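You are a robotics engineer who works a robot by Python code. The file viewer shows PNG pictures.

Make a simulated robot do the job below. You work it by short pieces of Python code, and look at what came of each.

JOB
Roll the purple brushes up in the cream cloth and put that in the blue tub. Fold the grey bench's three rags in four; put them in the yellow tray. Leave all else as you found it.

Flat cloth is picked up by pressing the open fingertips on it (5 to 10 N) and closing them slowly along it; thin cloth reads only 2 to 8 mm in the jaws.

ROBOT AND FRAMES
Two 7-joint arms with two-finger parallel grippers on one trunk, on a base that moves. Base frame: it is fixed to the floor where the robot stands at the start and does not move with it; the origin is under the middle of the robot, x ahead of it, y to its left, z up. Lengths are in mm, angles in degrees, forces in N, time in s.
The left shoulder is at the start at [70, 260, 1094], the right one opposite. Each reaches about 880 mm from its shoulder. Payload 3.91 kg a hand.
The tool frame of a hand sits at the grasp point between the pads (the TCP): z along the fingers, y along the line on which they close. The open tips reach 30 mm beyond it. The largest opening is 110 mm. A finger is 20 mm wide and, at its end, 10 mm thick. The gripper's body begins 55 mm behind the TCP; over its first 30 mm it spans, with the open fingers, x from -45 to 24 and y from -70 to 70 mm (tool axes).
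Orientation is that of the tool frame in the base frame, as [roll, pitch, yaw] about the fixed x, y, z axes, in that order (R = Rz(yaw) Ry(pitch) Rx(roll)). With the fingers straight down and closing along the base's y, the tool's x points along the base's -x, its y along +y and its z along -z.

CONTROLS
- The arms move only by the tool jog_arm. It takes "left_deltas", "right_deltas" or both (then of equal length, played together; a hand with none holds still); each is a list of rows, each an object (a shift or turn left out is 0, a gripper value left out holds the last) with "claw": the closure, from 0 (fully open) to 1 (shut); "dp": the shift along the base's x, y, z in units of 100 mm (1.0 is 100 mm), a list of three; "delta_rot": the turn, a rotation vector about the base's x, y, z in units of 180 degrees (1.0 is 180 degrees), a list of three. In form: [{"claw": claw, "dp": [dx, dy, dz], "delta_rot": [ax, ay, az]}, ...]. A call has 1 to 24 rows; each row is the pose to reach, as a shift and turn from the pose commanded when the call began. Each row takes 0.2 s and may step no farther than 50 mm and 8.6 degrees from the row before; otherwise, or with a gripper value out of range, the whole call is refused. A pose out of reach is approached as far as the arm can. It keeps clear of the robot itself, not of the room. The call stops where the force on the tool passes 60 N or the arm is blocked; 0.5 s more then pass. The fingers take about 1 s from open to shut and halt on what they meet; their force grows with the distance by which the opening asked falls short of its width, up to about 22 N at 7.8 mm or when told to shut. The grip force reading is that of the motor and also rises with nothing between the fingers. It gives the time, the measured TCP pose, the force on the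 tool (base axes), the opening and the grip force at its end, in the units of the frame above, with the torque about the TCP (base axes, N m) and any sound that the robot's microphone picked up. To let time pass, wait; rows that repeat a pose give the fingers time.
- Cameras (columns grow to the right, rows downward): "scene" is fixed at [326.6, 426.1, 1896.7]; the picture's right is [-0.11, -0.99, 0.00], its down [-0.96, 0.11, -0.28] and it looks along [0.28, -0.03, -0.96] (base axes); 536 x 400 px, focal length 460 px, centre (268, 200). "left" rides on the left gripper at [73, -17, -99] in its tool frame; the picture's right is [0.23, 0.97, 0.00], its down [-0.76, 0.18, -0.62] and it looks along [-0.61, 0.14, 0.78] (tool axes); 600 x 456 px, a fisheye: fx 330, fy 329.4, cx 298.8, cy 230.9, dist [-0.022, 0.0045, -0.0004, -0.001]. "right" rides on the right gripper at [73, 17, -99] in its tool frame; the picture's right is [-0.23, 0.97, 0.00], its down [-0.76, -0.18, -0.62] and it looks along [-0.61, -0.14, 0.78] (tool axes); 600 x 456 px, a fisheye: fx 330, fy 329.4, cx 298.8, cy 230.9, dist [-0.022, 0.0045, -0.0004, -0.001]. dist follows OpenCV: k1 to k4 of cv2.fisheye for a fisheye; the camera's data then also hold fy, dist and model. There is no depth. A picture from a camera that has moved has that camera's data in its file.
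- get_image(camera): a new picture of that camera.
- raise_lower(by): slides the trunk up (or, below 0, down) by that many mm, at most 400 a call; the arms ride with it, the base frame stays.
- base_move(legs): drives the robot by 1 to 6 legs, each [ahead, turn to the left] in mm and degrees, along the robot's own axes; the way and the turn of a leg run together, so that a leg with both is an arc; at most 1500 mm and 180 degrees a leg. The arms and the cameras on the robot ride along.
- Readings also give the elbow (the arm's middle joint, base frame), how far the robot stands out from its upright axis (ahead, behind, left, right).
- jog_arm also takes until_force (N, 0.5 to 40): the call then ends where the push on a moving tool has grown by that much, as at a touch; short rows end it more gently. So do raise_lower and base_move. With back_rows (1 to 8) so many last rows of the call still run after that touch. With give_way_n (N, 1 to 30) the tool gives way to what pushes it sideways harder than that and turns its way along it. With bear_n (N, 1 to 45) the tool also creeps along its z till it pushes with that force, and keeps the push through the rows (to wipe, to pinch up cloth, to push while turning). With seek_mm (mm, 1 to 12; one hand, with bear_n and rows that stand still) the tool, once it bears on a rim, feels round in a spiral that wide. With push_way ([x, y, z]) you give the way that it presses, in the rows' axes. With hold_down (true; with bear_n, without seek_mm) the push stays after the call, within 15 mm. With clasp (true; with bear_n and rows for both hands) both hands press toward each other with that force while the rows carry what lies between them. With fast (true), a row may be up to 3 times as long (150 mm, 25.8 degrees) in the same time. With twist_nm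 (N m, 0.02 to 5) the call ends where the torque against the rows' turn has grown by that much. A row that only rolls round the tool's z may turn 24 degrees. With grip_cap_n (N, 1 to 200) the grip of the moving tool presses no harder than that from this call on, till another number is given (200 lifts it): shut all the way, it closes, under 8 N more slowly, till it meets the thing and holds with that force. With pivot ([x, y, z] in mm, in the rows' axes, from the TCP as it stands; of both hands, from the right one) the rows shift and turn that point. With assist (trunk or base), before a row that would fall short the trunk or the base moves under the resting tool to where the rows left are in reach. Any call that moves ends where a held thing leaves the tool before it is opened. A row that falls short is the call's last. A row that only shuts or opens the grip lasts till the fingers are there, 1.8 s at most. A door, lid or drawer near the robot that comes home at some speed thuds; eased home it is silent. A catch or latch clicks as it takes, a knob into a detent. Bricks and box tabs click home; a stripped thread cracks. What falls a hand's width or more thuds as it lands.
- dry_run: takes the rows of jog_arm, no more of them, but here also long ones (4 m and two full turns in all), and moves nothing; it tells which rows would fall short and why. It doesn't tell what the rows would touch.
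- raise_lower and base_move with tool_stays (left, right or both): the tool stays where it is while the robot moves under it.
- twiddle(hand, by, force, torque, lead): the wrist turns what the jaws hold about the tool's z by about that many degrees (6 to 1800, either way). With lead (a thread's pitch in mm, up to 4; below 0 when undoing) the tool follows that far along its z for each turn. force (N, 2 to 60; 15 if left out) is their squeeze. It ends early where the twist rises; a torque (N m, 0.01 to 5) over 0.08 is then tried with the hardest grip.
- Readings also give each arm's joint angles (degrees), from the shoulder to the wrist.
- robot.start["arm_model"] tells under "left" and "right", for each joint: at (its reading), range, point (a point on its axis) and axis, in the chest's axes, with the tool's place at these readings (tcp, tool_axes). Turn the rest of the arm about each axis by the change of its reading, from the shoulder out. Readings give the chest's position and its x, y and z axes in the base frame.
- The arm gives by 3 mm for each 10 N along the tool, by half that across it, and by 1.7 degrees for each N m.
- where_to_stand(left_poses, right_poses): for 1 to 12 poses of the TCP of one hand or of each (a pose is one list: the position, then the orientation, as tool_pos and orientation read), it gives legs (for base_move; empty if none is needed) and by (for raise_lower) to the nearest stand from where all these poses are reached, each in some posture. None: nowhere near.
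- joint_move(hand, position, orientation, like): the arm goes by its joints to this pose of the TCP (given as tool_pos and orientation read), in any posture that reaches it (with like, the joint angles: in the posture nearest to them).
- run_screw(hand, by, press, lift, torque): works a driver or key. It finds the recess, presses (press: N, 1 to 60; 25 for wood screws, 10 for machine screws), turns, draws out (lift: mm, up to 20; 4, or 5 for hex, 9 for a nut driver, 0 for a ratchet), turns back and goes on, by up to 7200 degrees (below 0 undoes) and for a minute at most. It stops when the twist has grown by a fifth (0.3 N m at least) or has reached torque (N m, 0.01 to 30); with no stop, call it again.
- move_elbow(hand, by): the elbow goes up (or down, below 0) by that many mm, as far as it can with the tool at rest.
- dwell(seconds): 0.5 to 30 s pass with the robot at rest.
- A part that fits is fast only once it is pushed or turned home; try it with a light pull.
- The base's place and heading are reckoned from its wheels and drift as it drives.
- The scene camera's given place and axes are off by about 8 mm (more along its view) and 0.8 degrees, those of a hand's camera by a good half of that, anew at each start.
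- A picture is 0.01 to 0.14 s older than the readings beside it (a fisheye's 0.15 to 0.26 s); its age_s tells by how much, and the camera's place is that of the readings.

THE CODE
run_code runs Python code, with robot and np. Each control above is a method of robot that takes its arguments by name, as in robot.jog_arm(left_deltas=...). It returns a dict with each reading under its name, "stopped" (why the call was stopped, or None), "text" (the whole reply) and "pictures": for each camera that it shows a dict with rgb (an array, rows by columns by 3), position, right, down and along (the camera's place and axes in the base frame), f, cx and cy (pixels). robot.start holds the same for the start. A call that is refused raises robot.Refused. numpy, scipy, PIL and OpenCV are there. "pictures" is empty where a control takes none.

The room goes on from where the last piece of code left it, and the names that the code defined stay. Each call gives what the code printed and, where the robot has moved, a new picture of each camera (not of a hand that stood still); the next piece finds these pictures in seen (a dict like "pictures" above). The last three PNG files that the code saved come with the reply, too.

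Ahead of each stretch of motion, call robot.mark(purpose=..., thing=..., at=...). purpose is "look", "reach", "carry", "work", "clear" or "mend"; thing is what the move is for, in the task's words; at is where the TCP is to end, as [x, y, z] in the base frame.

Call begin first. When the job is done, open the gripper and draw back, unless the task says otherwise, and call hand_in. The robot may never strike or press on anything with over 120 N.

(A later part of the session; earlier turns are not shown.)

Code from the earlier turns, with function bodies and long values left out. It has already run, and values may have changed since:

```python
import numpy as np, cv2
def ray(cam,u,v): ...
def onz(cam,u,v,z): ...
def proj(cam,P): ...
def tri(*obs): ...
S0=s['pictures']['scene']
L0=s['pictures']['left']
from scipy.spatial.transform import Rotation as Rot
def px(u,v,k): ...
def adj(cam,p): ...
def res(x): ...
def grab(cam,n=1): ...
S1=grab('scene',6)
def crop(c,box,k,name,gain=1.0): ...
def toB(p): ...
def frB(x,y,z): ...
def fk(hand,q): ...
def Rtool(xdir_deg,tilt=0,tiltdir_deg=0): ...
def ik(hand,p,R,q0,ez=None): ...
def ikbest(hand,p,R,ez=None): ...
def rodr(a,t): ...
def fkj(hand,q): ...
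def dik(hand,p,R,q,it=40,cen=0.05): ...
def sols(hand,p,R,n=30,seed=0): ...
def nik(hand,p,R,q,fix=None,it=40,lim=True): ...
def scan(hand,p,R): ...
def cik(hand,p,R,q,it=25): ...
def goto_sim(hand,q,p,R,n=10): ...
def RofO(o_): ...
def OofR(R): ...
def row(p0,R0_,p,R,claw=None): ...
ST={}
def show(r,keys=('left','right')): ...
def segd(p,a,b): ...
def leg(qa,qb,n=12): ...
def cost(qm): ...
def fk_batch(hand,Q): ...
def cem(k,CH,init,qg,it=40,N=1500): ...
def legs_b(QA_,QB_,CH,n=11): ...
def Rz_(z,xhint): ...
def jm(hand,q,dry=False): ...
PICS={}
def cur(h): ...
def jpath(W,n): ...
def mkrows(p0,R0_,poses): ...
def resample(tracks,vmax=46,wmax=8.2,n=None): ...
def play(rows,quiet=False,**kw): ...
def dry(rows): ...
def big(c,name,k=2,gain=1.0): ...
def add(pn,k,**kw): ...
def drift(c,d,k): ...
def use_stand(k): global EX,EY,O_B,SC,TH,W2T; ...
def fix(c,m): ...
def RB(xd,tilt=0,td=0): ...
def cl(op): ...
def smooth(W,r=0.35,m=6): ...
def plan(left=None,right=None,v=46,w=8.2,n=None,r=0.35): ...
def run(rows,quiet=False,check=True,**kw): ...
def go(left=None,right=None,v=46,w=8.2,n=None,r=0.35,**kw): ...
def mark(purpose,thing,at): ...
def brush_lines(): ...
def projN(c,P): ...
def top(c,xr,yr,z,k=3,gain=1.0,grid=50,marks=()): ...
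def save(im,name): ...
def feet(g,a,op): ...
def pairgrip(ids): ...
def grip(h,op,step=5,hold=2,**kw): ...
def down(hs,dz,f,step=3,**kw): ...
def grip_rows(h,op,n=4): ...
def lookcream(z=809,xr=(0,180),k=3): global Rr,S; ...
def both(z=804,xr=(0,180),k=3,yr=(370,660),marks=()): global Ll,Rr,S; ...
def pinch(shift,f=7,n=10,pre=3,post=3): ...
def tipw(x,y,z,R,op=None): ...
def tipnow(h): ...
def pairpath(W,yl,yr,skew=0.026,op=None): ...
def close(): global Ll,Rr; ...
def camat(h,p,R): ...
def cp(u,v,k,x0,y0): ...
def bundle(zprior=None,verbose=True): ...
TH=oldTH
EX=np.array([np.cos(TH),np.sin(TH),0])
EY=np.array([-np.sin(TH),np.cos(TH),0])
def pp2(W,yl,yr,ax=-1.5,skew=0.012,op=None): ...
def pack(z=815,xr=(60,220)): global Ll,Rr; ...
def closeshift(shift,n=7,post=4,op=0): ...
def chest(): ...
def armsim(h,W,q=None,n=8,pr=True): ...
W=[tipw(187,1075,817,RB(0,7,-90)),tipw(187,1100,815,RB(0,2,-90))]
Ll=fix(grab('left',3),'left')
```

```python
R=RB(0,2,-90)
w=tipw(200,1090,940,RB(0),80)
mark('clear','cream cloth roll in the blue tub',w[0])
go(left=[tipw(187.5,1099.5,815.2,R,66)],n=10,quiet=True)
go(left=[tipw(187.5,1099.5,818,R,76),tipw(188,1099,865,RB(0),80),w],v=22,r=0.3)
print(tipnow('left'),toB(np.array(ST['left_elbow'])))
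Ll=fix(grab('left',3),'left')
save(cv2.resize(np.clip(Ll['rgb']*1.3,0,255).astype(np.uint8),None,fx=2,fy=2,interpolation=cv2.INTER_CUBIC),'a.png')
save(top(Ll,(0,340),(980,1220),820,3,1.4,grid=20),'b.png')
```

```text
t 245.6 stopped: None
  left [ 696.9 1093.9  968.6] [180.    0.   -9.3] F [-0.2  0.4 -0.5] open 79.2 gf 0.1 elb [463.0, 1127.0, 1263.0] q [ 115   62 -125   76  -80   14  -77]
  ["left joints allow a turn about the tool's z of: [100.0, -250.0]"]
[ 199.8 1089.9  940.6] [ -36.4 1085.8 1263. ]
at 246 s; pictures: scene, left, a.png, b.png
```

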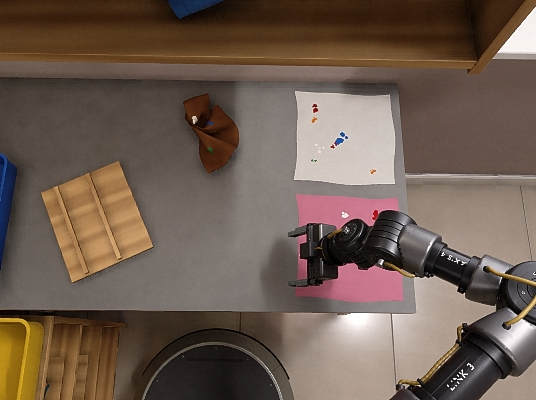

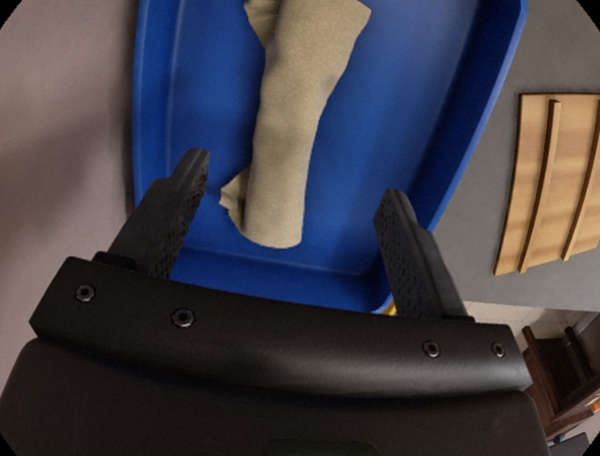

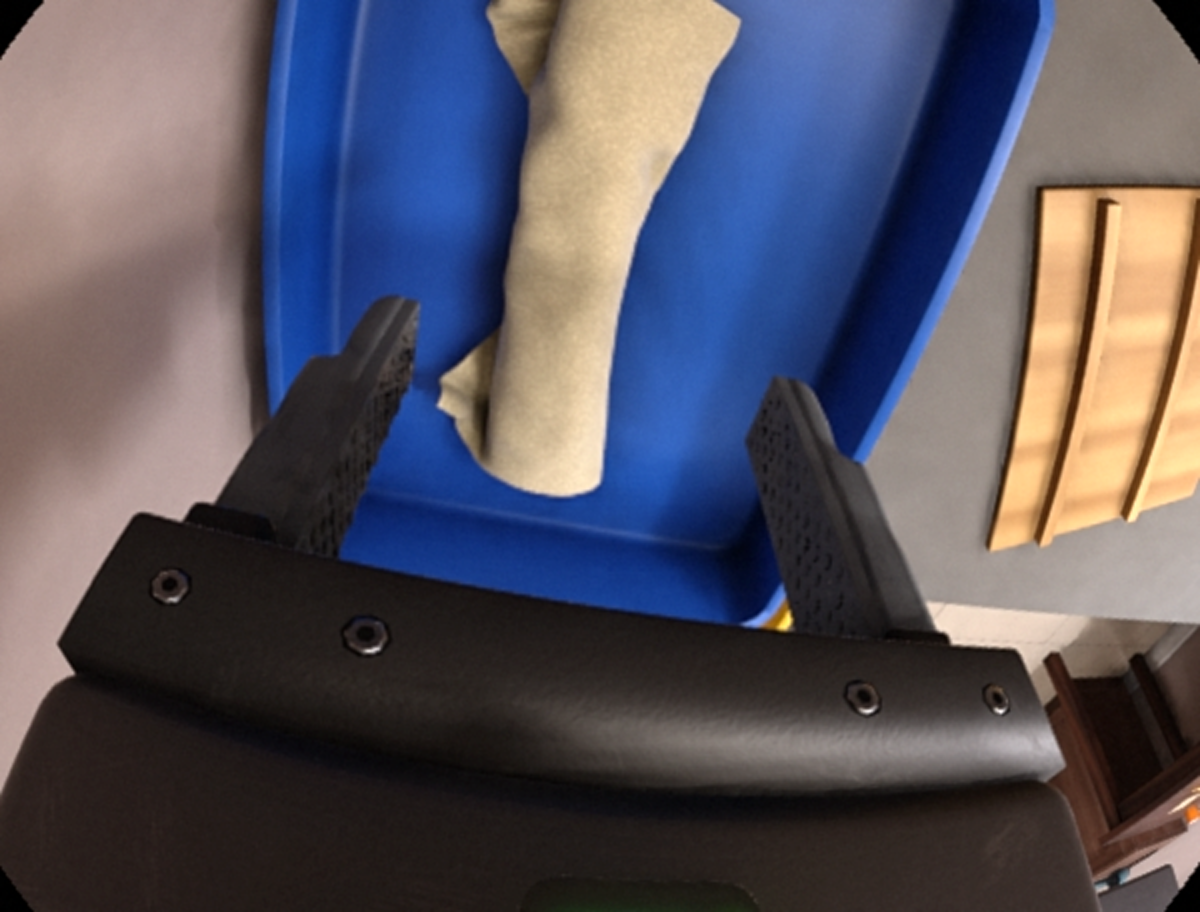

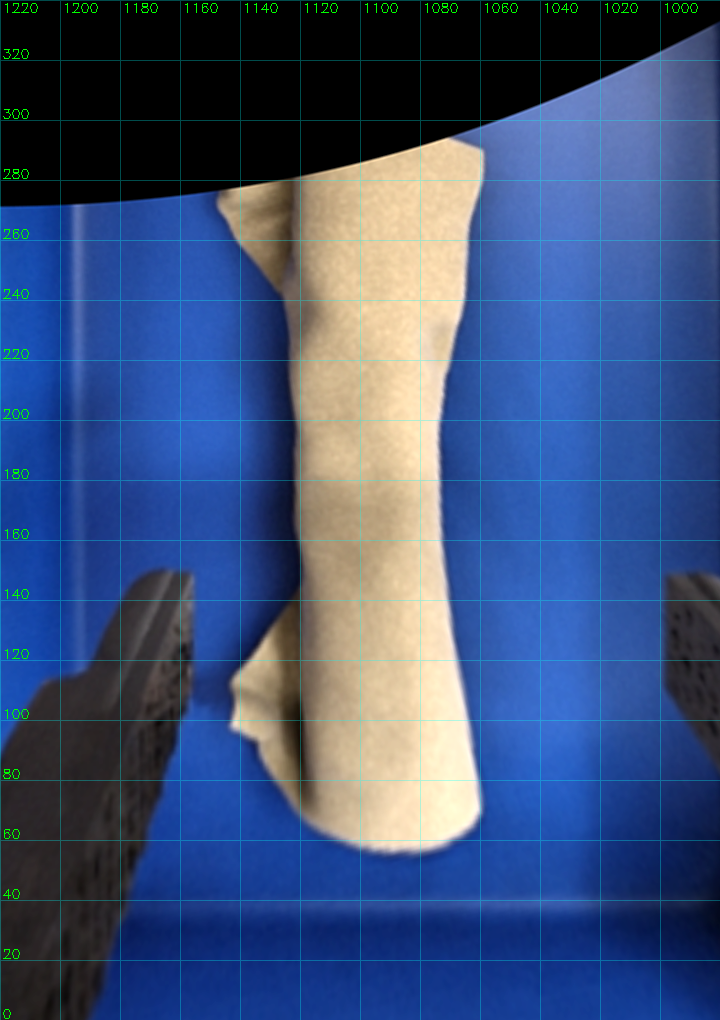

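```python
PICS['tub']=Ll
Sx=fix(S1,'scene') if 'rgb' in S1 else fix(S0,'scene')
Sx=fix(S0,'scene')
save(top(Sx,(0,600),(0,620),803,1.8,1.1,grid=50),'a.png')
def outline(c,xr,yr,test,z=803,k=2):
    im=top(c,xr,yr,z,k,1.0,grid=0).astype(float);m=test(im).astype(np.uint8)
    m=cv2.morphologyEx(m,cv2.MORPH_CLOSE,np.ones((5,5),np.uint8));cs,_=cv2.findContours(m,cv2.RETR_EXTERNAL,cv2.CHAIN_APPROX_NONE)
    cn=max(cs,key=cv2.contourArea)[:,0,:].astype(float)
    return np.stack([xr[1]-(cn[:,1]+.5)/k,yr[1]-(cn[:,0]+.5)/k],1)
def corners(P):
    c=P.mean(0);return {n:P[np.argmax((P-c)@np.array(d))].round(1) for n,d in(('NR',(-1,-1)),('NL',(-1,1)),('FL',(1,1)),('FR',(1,-1)))}
isPink=lambda im:(im[...,0]-im[...,1])>35
Pp=outline(Sx,(10,305),(5,310),isPink);print(corners(Pp),cv2.contourArea(Pp.astype(np.float32))**.5)
isWhite=lambda im:im.min(2)>158
Pw=outline(Sx,(305,590),(10,310),isWhite);print(corners(Pw),cv2.contourArea(Pw.astype(np.float32))**.5)
L1=PICS['L1'];crop(L1,(360,0,600,300),4,'b.png',1.2);crop(Sx,(0,300,140,400),7,'c.png',1.2)
```

```text
{'NR': array([27.2, 28.8]), 'NL': array([ 35.2, 280.2]), 'FL': array([283.8, 274.8]), 'FR': array([276.2,  24.2])} 251.1754864631499
{'NR': array([312.8,  28.8]), 'NL': array([320.2, 280.8]), 'FL': array([568.2, 275.8]), 'FR': array([561.2,  24.8])} 248.766959220874
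at 246 s; pictures: a.png, b.png, c.png
```

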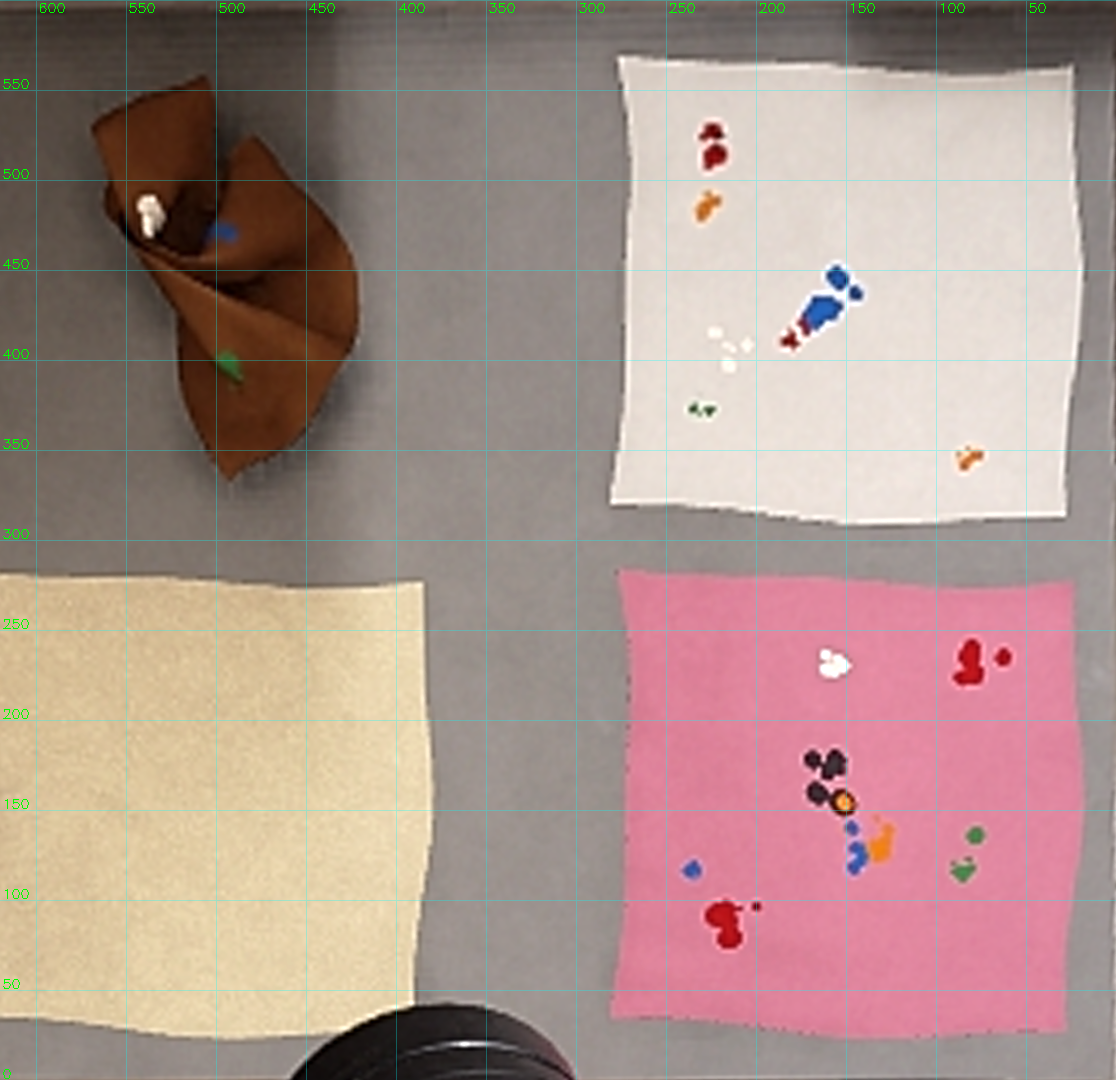

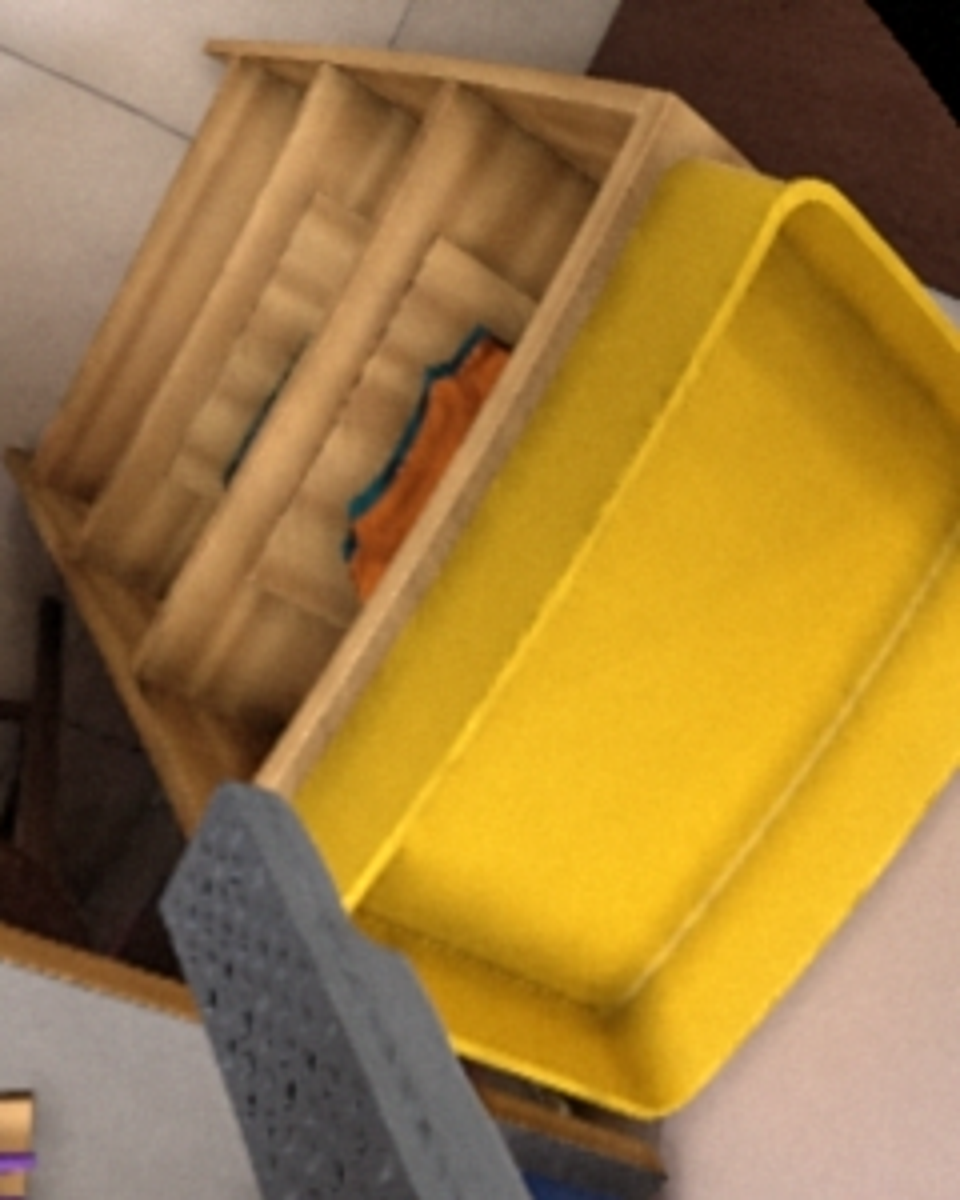

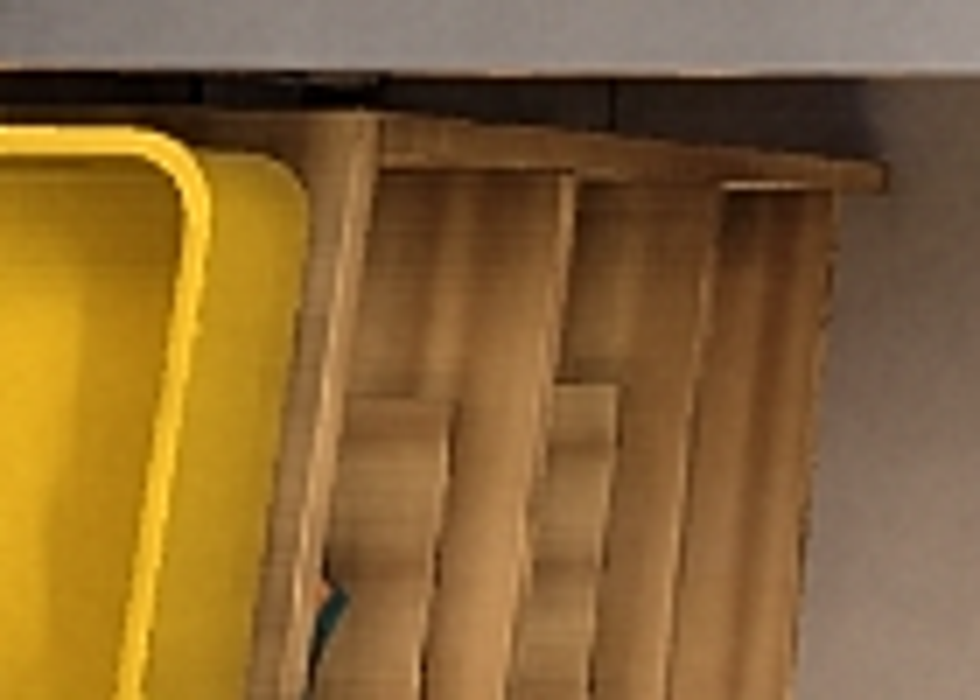

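```python
def old(c,m):
    c=fix(c,m);p=c['position'];d=dict(c);d['position']=W2T(p)
    for a in('right','down','along'): d[a]=W2T(p+c[a])-W2T(p)
    return d
L1o=old(PICS['L1'],'left');L0o=old(L0,'left')
print(toB(L1o['position']),toB(L0o['position']))
crop(L0o,(360,0,600,380),3,'a.png',1.2)
save(np.hstack([top(c,(-560,60),(850,1260),765,1.3,1.0,grid=50) for c in(L1o,L0o,Sx)]),'b.png')
save(np.hstack([top(c,(-560,60),(850,1260),662,1.3,1.0,grid=50) for c in(L1o,L0o,Sx)]),'c.png')
```

```text
[-284.1  533.1 1212.9] [-284.5  532.8 1113.7]
at 246 s; pictures: a.png, b.png, c.png
```

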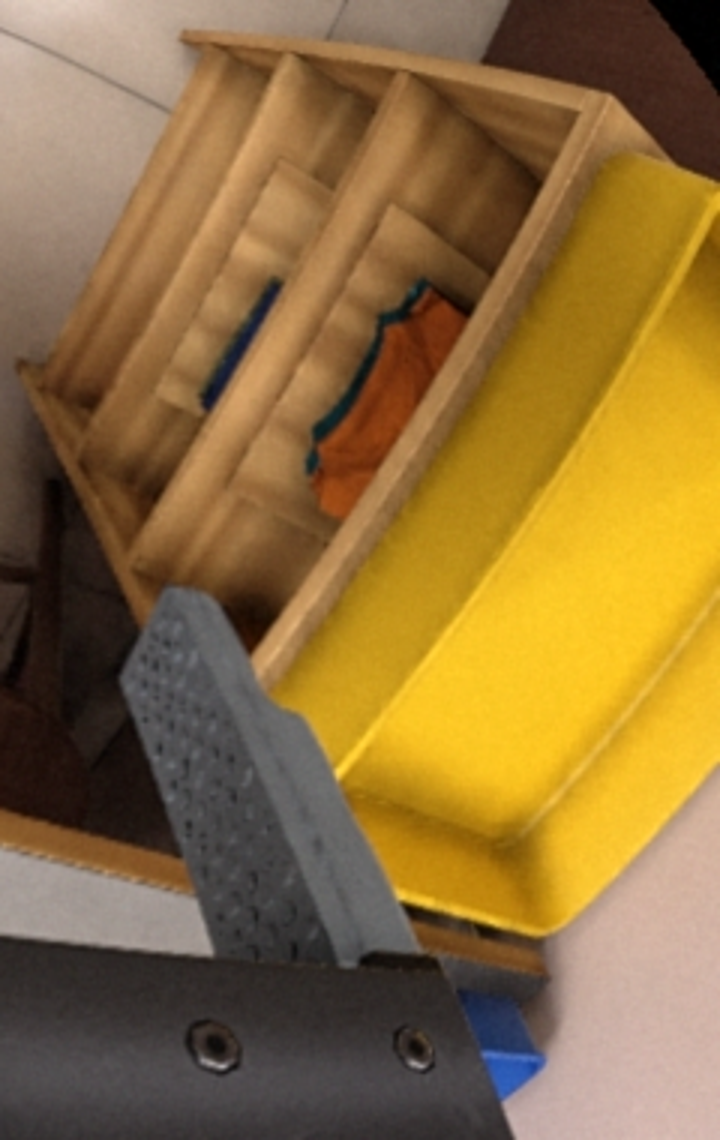

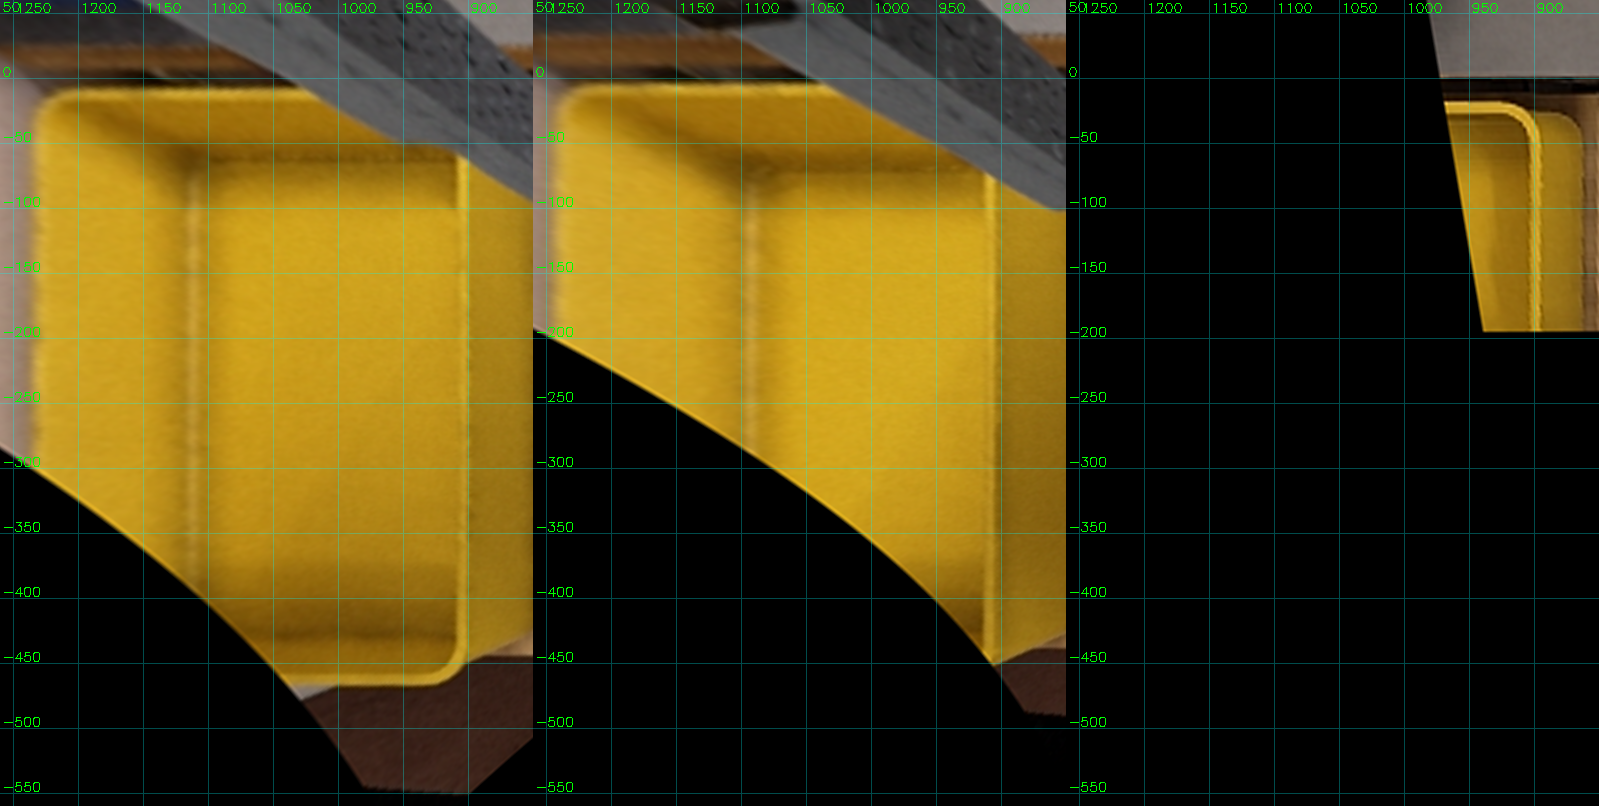

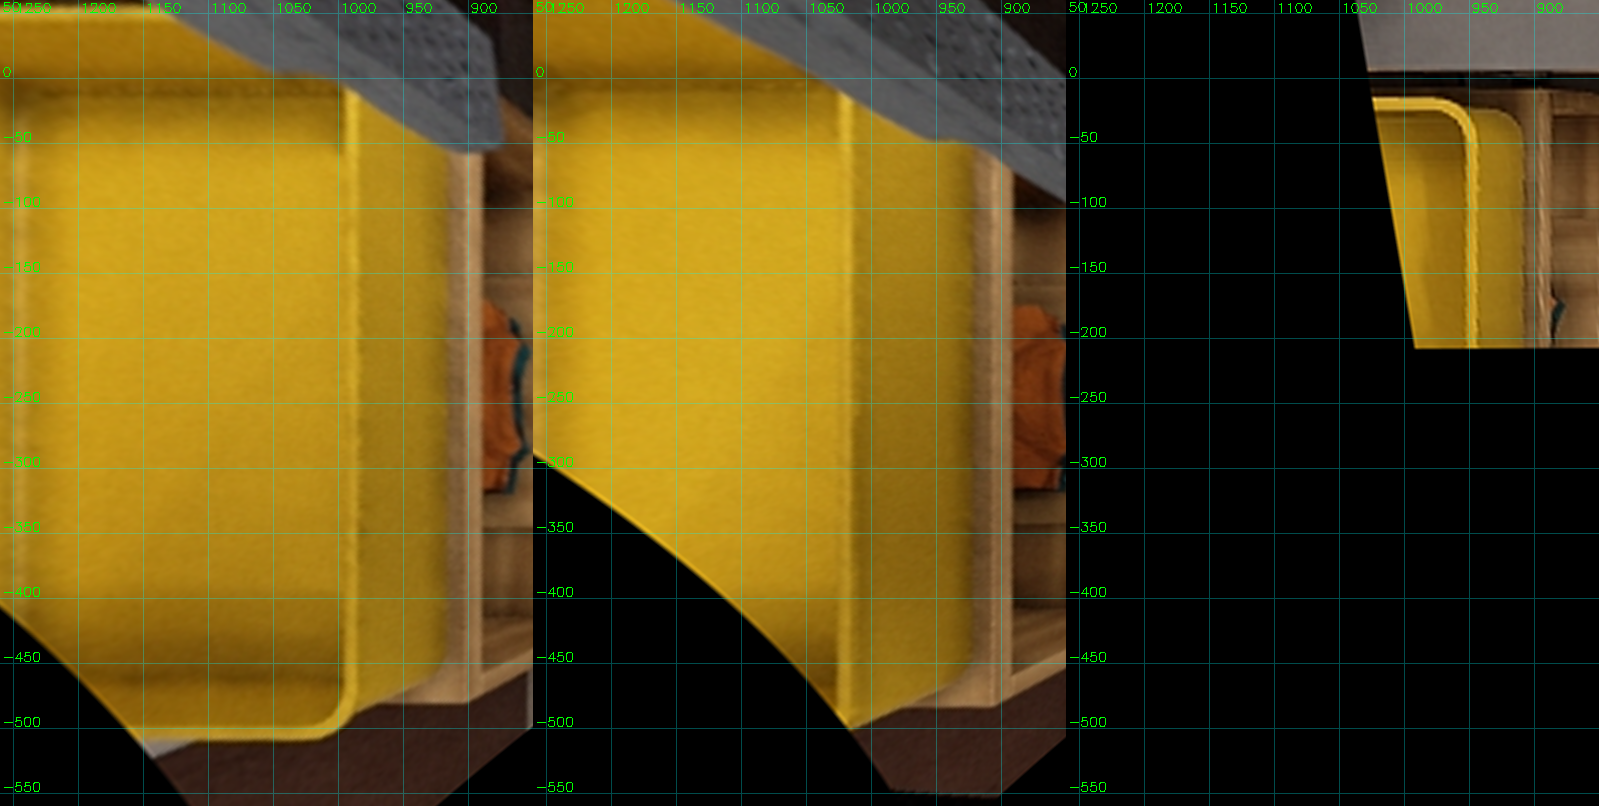

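```python
for xd in (0,45,90,135):
    print('toolx',xd)
    W=[tipw(150,900,980,RB(xd/2)),tipw(-50,1000,960,RB(xd)),tipw(-150,1080,940,RB(xd)),tipw(-150,1080,810,RB(xd)),tipw(-280,1080,690,RB(xd))]
    armsim('left',W)
    print(dry(plan(left=W))[:600])
```

```text
toolx 0
[ 150.  900. 1008.] err 0.0 q [ 128.   54. -129.  117.  -74.   16.  -31.] elb [ -24. 1055. 1328.] wr [ 150.  900. 1198.]
[ -50. 1000.  988.] err 68.6 q [ 148.   76. -144.  144.  -83.   11.  -27.] elb [-147. 1130. 1275.] wr [  -1.  947. 1171.]
[-150. 1080.  968.] err 193.0 q [ 148.   77. -144.  144.  -83.   15.  -28.] elb [-152. 1133. 1267.] wr [  -4.  950. 1167.]
[-150. 1080.  838.] err 0.2 q [  88.  115. -112.  127.  -70.  -13.  -79.] elb [-363. 1126. 1187.] wr [-150. 1080. 1028.]
[-280. 1080.  718.] err 0.0 q [  98.  132. -143.  114.  -47.  -22. -113.] elb [-460. 1069. 1137.] wr [-280. 1080.  908.]
left hand would fall short: row 8, 9, 10, 11, 12, 13, 14, 15, 16, 17, 18 (row 8: joint 3, 5 at its end (1 is at the shoulder); short by 44.0 mm and 0.0 degrees; another posture of the arm reaches the last pose; with assist the robot looks for a place from which the rows are in reach)
toolx 45
[ 150.  900. 1008.] err 0.0 q [ 127.   54. -128.  117.  -74.   15.   -9.] elb [ -23. 1056. 1325.] wr [ 150.  900. 1198.]
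[ -50. 1000.  988.] err 68.5 q [ 148.   76. -144.  144.  -83.   11.   18.] elb [-147. 1130. 1274.] wr [  -1.  947. 1171.]
[-150. 1080.  968.] err 192.9 q [ 148.   77. -144.  144.  -83.   15.   17.] elb [-153. 1133. 1265.] wr [  -4.  950. 1166.]
[-150. 1080.  838.] err 0.0 q [-13. 117. -65. 128. -10. -11. -31.] elb [-181. 1118. 1334.] wr [-150. 1080. 1028.]
[-280. 1080.  718.] err 0.0 q [-17.  96. -88. 115.  15. -18. -49.] elb [-223. 1148. 1204.] wr [-280. 1080.  908.]
left hand would fall short: row 8, 9, 10, 11, 12, 13, 14, 15, 16, 17, 18 (row 8: joint 3, 5 at its end (1 is at the shoulder); short by 44.0 mm and 4.0 degrees; another posture of the arm reaches the last pose; with assist the robot looks for a place from which the rows are in reach)
toolx 90
[ 150.  900. 1008.] err 0.0 q [ 126.   54. -127.  117.  -75.   15.   14.] elb [ -23. 1057. 1323.] wr [ 150.  900. 1198.]
[ -50. 1000.  988.] err 68.5 q [ 147.   76. -144.  144.  -83.   11.   63.] elb [-147. 1130. 1273.] wr [  -1.  947. 1171.]
[-150. 1080.  968.] err 192.8 q [ 147.   78. -144.  144.  -83.   14.   62.] elb [-153. 1133. 1264.] wr [  -4.  951. 1166.]
[-150. 1080.  838.] err 0.0 q [  62.  112. -100.  128.  -54.  -12.   12.] elb [-331. 1133. 1244.] wr [-150. 1080. 1028.]
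[-280. 1080.  718.] err 0.0 q [  44.  100. -137.  115.    3.  -18.   -7.] elb [-275. 1146. 1212.] wr [-280. 1080.  908.]
left hand would fall short: row 10, 11, 12, 13, 14, 15, 16, 17, 18, 19, 20 (row 10: joint 3, 5 at its end (1 is at the shoulder); short by 33.0 mm and 6.0 degrees; another posture of the arm reaches the last pose; with assist the robot looks for a place from which the rows are in reach)
toolx 135
[ 150.  900. 1008.] err 0.0 q [ 126.   54. -126.  116.  -76.   15.   36.] elb [ -23. 1058. 1321.] wr [ 150.  900. 1198.]
[ -50. 1000.  988.] err 68.5 q [ 147.   76. -143.  144.  -83.   11.  108.] elb [-147. 1130. 1272.] wr [  -2.  948. 1170.]
[-150. 1080.  968.] err 192.7 q [ 147.   78. -143.  144.  -83.   14.  107.] elb [-154. 1134. 1262.] wr [  -5.  951. 1165.]
[-150. 1080.  838.] err 0.0 q [  86.  115. -111.  127.  -69.  -13.   56.] elb [-361. 1127. 1193.] wr [-150. 1080. 1028.]
[-280. 1080.  718.] err 0.0 q [  96.  130. -144.  114.  -45.  -22.   23.] elb [-454. 1075. 1145.] wr [-280. 1080.  908.]
left hand would fall short: row 13, 14, 15, 16, 17, 18, 19, 20, 21, 22, 23, 24 (row 13: joint 3, 5 at its end (1 is at the shoulder); short by 8.0 mm and 2.0 degrees; another posture of the arm reaches the last pose; with assist the robot looks for a place from which the rows are in reach)
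at 250 s; pictures: scene
```

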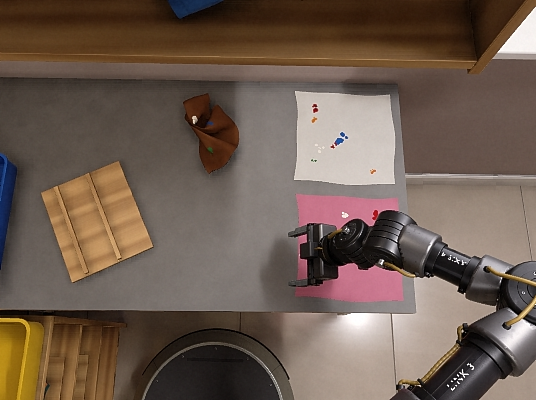

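```python
def stand():
    x,y,h=ST['robot x, y, heading'];b=toB(np.array([x,y,0.]));return b[0],b[1],h-np.degrees(TH)
print(stand())
def virt(W,xs,ys,hs=0,dz=0):
    x0,y0,h0=stand();Rm=Rot.from_euler('z',h0-hs,degrees=True).as_matrix();c0=frB(x0,y0,0);c1=frB(xs,ys,0)
    return [(Rm@(w[0]-c1)+c0-[0,0,dz],Rm@w[1],*w[2:]) for w in W]
def traypath(x0,x1,y,xd=90,tl=25):
    td=0 if x1<x0 else 180
    return [tipw(200,400,850,RB(0)),tipw(200,450,960,RB(10)),tipw(100,800,960,RB(xd*.6)),tipw(x0,y,930,RB(xd)),tipw(x0,y,800,RB(xd,5,td)),tipw(x1,y,685,RB(xd,tl,td))]
for xs,ys,dz in((-290,290,0),(-290,290,-70),(-290,240,-70),(-250,300,-70)):
    print('stand',xs,ys,dz)
    for a in((-60,-186,985),(-220,-346,985),(-435,-309,985),(-300,-174,985),(-120,-246,1120)):
        W=virt(traypath(*a),xs,ys,0,dz)
        W=[tipw(170,800,930,RB(0))]+W
        rows={'left':[(w[0],w[1],None) for w in W]}
        t=robot.dry_run(left_deltas=mkrows(*cur('left'),rows['left']))['text']
        print('  ',a,t[:230])
```

```text
(np.float64(-309.0937408740147), np.float64(514.10220965153), np.float64(-1.2555858703305134))
stand -290 290 0
   (-60, -186, 985) left hand would fall short: row 5, 6, 7 (row 5: joint 3, 5 at its end (1 is at the shoulder); short by 215.0 mm and 31.0 degrees; another posture of the arm reaches the last pose; with assist the robot looks for a place from which
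   (-220, -346, 985) left hand would fall short: row 5, 6, 7 (row 5: joint 3, 5 at its end (1 is at the shoulder); short by 342.0 mm and 34.0 degrees; another posture of the arm reaches the last pose; with assist the robot looks for a place from which
   (-435, -309, 985) left hand would fall short: row 5, 6, 7 (row 5: joint 3, 5 at its end (1 is at the shoulder); short by 538.0 mm and 34.0 degrees; another posture of the arm reaches the last pose; with assist the robot looks for a place from which
   (-300, -174, 985) left hand would fall short: row 5, 6, 7 (row 5: joint 3, 5 at its end (1 is at the shoulder); short by 413.0 mm and 34.0 degrees; another posture of the arm reaches the last pose; with assist the robot looks for a place from which
   (-120, -246, 1120) left hand would fall short: row 5, 6, 7 (row 5: joint 3, 5 at its end (1 is at the shoulder); short by 357.0 mm and 33.0 degrees; another posture of the arm reaches the last pose; with assist the robot looks for a place from which
stand -290 290 -70
   (-60, -186, 985) left hand would fall short: row 4, 5, 6, 7 (row 4: joint 3, 5 at its end (1 is at the shoulder); short by 6.0 mm and 1.0 degrees; another posture of the arm reaches the last pose; with assist the robot looks for a place from which
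   (-220, -346, 985) left hand would fall short: row 4, 5, 6, 7 (row 4: joint 3, 5 at its end (1 is at the shoulder); short by 6.0 mm and 1.0 degrees; another posture of the arm reaches the last pose; with assist the robot looks for a place from which
   (-435, -309, 985) left hand would fall short: row 4, 5, 6, 7 (row 4: joint 3, 5 at its end (1 is at the shoulder); short by 6.0 mm and 1.0 degrees; another posture of the arm reaches the last pose; with assist the robot looks for a place from which
   (-300, -174, 985) left hand would fall short: row 4, 5, 6, 7 (row 4: joint 3, 5 at its end (1 is at the shoulder); short by 6.0 mm and 1.0 degrees; another posture of the arm reaches the last pose; with assist the robot looks for a place from which
   (-120, -246, 1120) left hand would fall short: row 4, 5, 6, 7 (row 4: joint 3, 5 at its end (1 is at the shoulder); short by 6.0 mm and 1.0 degrees; another posture of the arm reaches the last pose; with assist the robot looks for a place from which
stand -290 240 -70
   (-60, -186, 985) left hand would fall short: row 4, 5, 6, 7 (row 4: joint 3, 5 at its end (1 is at the shoulder); short by 45.0 mm and 5.0 degrees; another posture of the arm reaches the last pose; with assist the robot looks for a place from whic
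   (-220, -346, 985) left hand would fall short: row 4, 5, 6, 7 (row 4: joint 3, 5 at its end (1 is at the shoulder); short by 45.0 mm and 5.0 degrees; another posture of the arm reaches the last pose; with assist the robot looks for a place from whic
   (-435, -309, 985) left hand would fall short: row 4, 5, 6, 7 (row 4: joint 3, 5 at its end (1 is at the shoulder); short by 45.0 mm and 5.0 degrees; another posture of the arm reaches the last pose; with assist the robot looks for a place from whic
   (-300, -174, 985) left hand would fall short: row 4, 5, 6, 7 (row 4: joint 3, 5 at its end (1 is at the shoulder); short by 45.0 mm and 5.0 degrees; another posture of the arm reaches the last pose; with assist the robot looks for a place from whic
   (-120, -246, 1120) left hand would fall short: row 4, 5, 6, 7 (row 4: joint 3, 5 at its end (1 is at the shoulder); short by 45.0 mm and 5.0 degrees; another posture of the arm reaches the last pose; with assist the robot looks for a place from whic
stand -250 300 -70
   (-60, -186, 985) left hand would fall short: row 4, 5, 6, 7 (row 4: joint 3, 5 at its end (1 is at the shoulder); short by 30.0 mm and 4.0 degrees; another posture of the arm reaches the last pose; with assist the robot looks for a place from whic
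   (-220, -346, 985) left hand would fall short: row 4, 5, 6, 7 (row 4: joint 3, 5 at its end (1 is at the shoulder); short by 30.0 mm and 4.0 degrees; another posture of the arm reaches the last pose; with assist the robot looks for a place from whic
   (-435, -309, 985) left hand would fall short: row 4, 5, 6, 7 (row 4: joint 3, 5 at its end (1 is at the shoulder); short by 30.0 mm and 4.0 degrees; another posture of the arm reaches the last pose; with assist the robot looks for a place from whic
   (-300, -174, 985) left hand would fall short: row 4, 5, 6, 7 (row 4: joint 3, 5 at its end (1 is at the shoulder); short by 30.0 mm and 4.0 degrees; another posture of the arm reaches the last pose; with assist the robot looks for a place from whic
   (-120, -246, 1120) left hand would fall short: row 4, 5, 6, 7 (row 4: joint 3, 5 at its end (1 is at the shoulder); short by 30.0 mm and 4.0 degrees; another posture of the arm reaches the last pose; with assist the robot looks for a place from whic
at 251 s; pictures: scene
```

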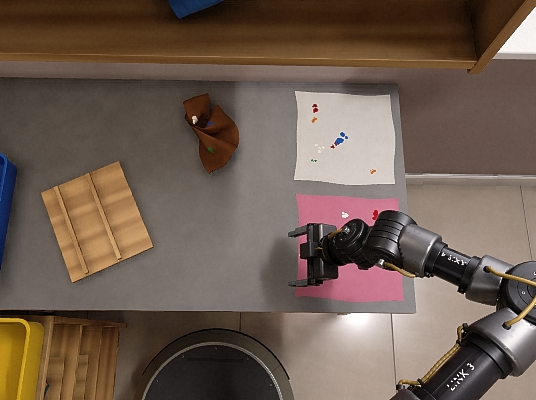

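```python
AP=88.2
WL=[tipw(175,850,935,RB(25),60),tipw(160,520,900,RB(75,8,-90),40),tipw(157.5,247,835,RB(AP,20,AP-180),32)]
WR=[tipw(130,200,875,RB(-91,22,90),80),tipw(145,90,885,RB(AP-180,8,90),50),tipw(150,60,885,RB(AP-180),32)]
q=armsim('left',WL+[tipw(157.5,247,806,RB(AP,20,AP-180)),tipw(157.5,377,803,RB(AP)),tipw(160,400,930,RB(AP)),tipw(290,530,925,RB(AP)),tipw(125,530,806,RB(AP,25,0))])
q=armsim('right',WR+[tipw(151,175,803,RB(AP-180)),tipw(155,200,930,RB(AP-180)),tipw(285,330,925,RB(AP-180)),tipw(120,330,806,RB(AP-180,25,0))])
print(dry(plan(left=WL+[tipw(157.5,247,806,RB(AP,20,AP-180)),tipw(157.5,377,803,RB(AP)),tipw(160,400,930,RB(AP)),tipw(290,530,925,RB(AP)),tipw(125,530,806,RB(AP,25,0))],right=WR+[WR[-1],tipw(151,175,803,RB(AP-180)),tipw(155,200,930,RB(AP-180)),tipw(285,330,925,RB(AP-180)),tipw(120,330,806,RB(AP-180,25,0))],r=0)))
```

```text
[175. 850. 963.] err 0.0 q [ 115.   47. -123.  114.  -71.   10.   -1.] elb [  28. 1023. 1298.] wr [ 175.  850. 1153.]
[160. 524. 928.] err 0.0 q [ 101.    8. -107.  104.  -64.    6.   83.] elb [ 139.  786. 1258.] wr [ 160.  550. 1116.]
[158. 257. 861.] err 19.3 q [  85.  -21. -102.   62.  -56.    2.   84.] elb [ 101.  596. 1155.] wr [ 155.  343. 1038.]
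[158. 257. 832.] err 20.9 q [  80.  -21. -101.   59.  -56.   -1.   79.] elb [  97.  596. 1128.] wr [ 154.  345. 1009.]
[158. 377. 831.] err 0.0 q [ 81. -21. -99.  59. -81.  -4.  80.] elb [ 100.  600. 1138.] wr [ 157.  377. 1021.]
[160. 400. 958.] err 0.0 q [ 103.  -16. -103.   77.  -76.   16.   92.] elb [ 111.  630. 1267.] wr [ 160.  400. 1148.]
[290. 530. 953.] err 0.0 q [ 105.   -4. -118.   65.  -69.   26.   70.] elb [ 131.  705. 1276.] wr [ 290.  530. 1143.]
[113. 530. 831.] err 0.0 q [  95.  -10. -123.  117.  -73.  -31.  127.] elb [ 132.  673. 1207.] wr [  33.  530. 1004.]
[130. 190. 901.] err 0.0 q [ 105.   58. -123.  116.  -50.   11.   57.] elb [ -31.  -62. 1236.] wr [ 130.  118. 1077.]
[145.  86. 913.] err 0.0 q [ 113.   59. -128.  108.  -63.   11.   48.] elb [ -45.  -67. 1259.] wr [ 145.   60. 1101.]
[150.  60. 913.] err 0.0 q [ 114.   57. -130.  107.  -67.    6.   48.] elb [ -34.  -59. 1267.] wr [ 150.   60. 1103.]
[151. 175. 831.] err 0.0 q [  99.   42. -127.  110.  -58.   -4.   65.] elb [  46.    7. 1222.] wr [ 151.  175. 1021.]
[155. 200. 958.] err 0.0 q [ 115.   41. -122.  117.  -68.    9.   73.] elb [  32.   14. 1305.] wr [ 155.  200. 1148.]
[285. 330. 953.] err 0.0 q [ 108.   14. -121.   81.  -67.   21.   67.] elb [ 114.  174. 1291.] wr [ 285.  330. 1143.]
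[108. 330. 831.] err 0.0 q [  94.   14. -129.  132.  -69.  -44.  117.] elb [ 127.  174. 1203.] wr [  28.  330. 1004.]
left hand would fall short: row 14 (row 14: joint 2 at its end (1 is at the shoulder); short by 15.0 mm and 2.0 degrees; another posture of the arm reaches the last pose; with assist the robot looks for a place from which the rows are in reach)
at 251 s; pictures: scene
```

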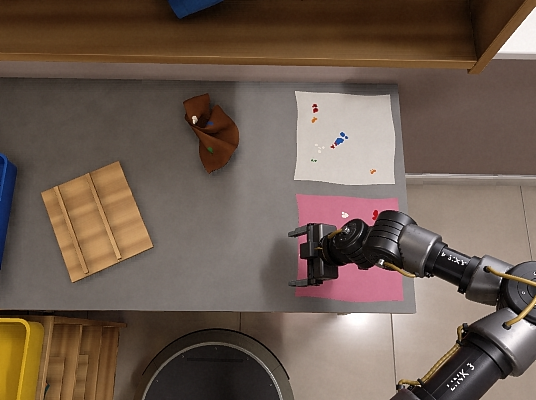

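```python
Rp=RB(AP-180)
WR=[tipw(135,275,848,RB(-91,16,90),105),tipw(157,256,830,Rp,110),tipw(157.5,256,809,Rp,110)]
WL=[tipw(180,900,935,RB(20),60),tipw(165,760,915,RB(70),40),tipw(160,715,895,RB(AP),32)]
mark('reach','pink rag',WR[-1][0])
go(left=WL,right=WR)
down(['right'],10,3,step=2.5)
print(tipnow('left'),tipnow('right'))
Rr=fix(grab('right',2),'right');Ll=fix(grab('left',2),'left')
save(top(Rr,(0,320),(150,420),803,3,1.0,grid=50,marks=feet(tipnow('right'),AP,110)),'a.png')
```

```text
t 254.3 stopped: None
  left [598.8 729.8 922. ] [180.   -0.1  79.2] F [-0.4  0.4 -0.3] open 32.2 gf 0.1 elb [576.0, 953.0, 1259.0] q [ 103   31 -111  117  -72    3   84]
  right [524.2 277.2 836.6] [ 179.7    0.2 -100.9] F [-0.4 -0.2  0.2] open 108.0 gf 0.1 elb [426.0, 104.0, 1227.0] q [  98   31 -125  110  -58   -3   77]
  ["left joints allow a turn about the tool's z of: [260.0, -90.0]", "right joints allow a turn about the tool's z of: [100.0, -250.0]"]
t 255.7 stopped: stopped in row 4 (right hand): the force on the tool changed by as much as was asked; the commanded pose now lies on the row's line, as far along as the tool got
  right [524.5 277.2 831.9] [ 179.9    0.2 -100.9] F [-0.3 -0.1  1. ] open 108.0 gf 0.0 elb [426.0, 104.0, 1222.0] q [  98   31 -125  110  -58   -4   76]
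  ["right joints allow a turn about the tool's z of: [100.0, -250.0]", "stopped in row 4 (right hand): the force on the tool changed by as much as was asked; the commanded pose now lies on the row's line, as far along as the tool got"]
[159.7 715.2 894.1] [157.9 256.3 803.9]
at 256 s; pictures: scene, right, left, a.png
```

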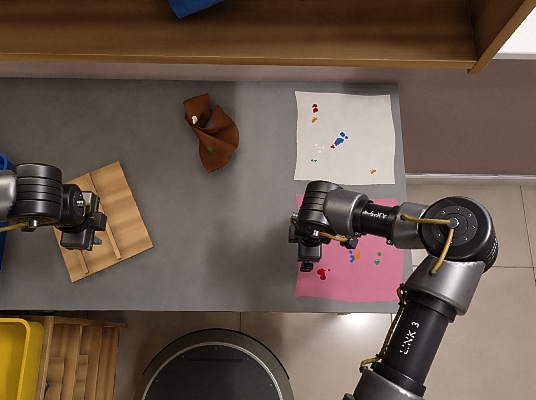

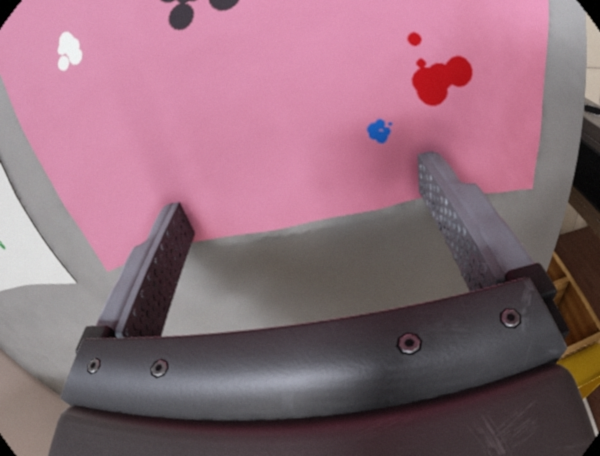

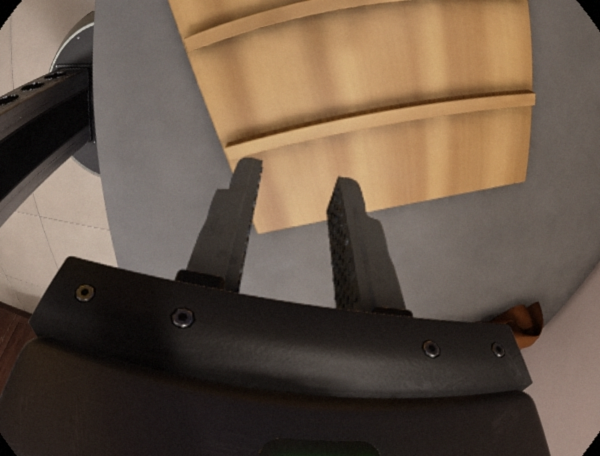

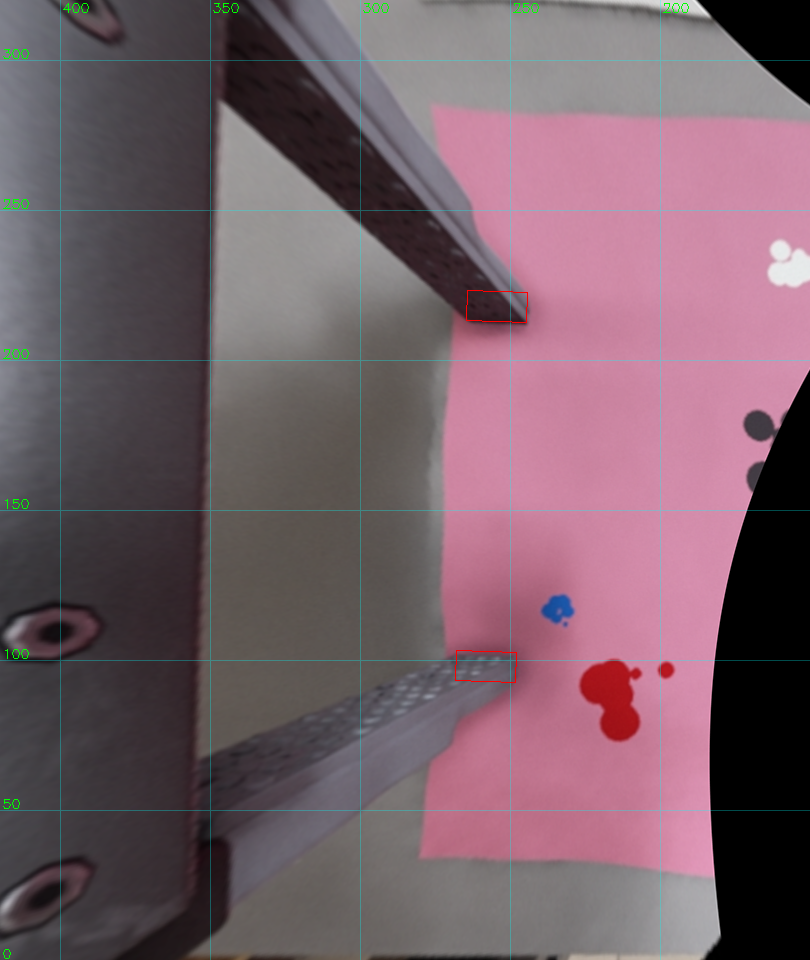

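```python
def slide(h,d,f=5,n=16,pre=2,yaw=0):
    d=np.array(d,float);D=EX*d[0]+EY*d[1];ts=np.linspace(0,1,n+1)[1:];ss=0.6*ts*ts*(3-2*ts)+0.4*ts
    rows=[{'dp':[0,0,-0.005]}]*pre+[{'dp':[float(v) for v in (D*t+[0,0,-0.5])/100],'delta_rot':[0,0,float(yaw*t/180)]} for t in ss]
    r=robot.jog_arm(**{h+'_deltas':rows},bear_n=f);show(r,[h]);return r
mark('work','pink rag: slide it to the middle',cur('right')[0]+EY*270)
slide('right',(3,270))
print(tipnow('right'))
Rr=fix(grab('right',2),'right');Ll=fix(grab('left',2),'left');S=fix(grab('scene',2),'scene')
save(np.hstack([top(c,(0,320),(270,620),803,2,1.0,grid=50) for c in(Rr,S)]),'a.png')
```

```text
t 259.8 stopped: None
  right [569.2 541.8 831.6] [ 180.    -0.3 -101. ] F [-1.  -4.6  6.2] open 108.0 gf 0.0 elb [505.0, 337.0, 1190.0] q [  91   -6 -113   86  -67    3   94]
  ["right joints allow a turn about the tool's z of: [80.0, -280.0]"]
[160.5 524.4 803.6]
at 260 s; pictures: scene, right, a.png
```

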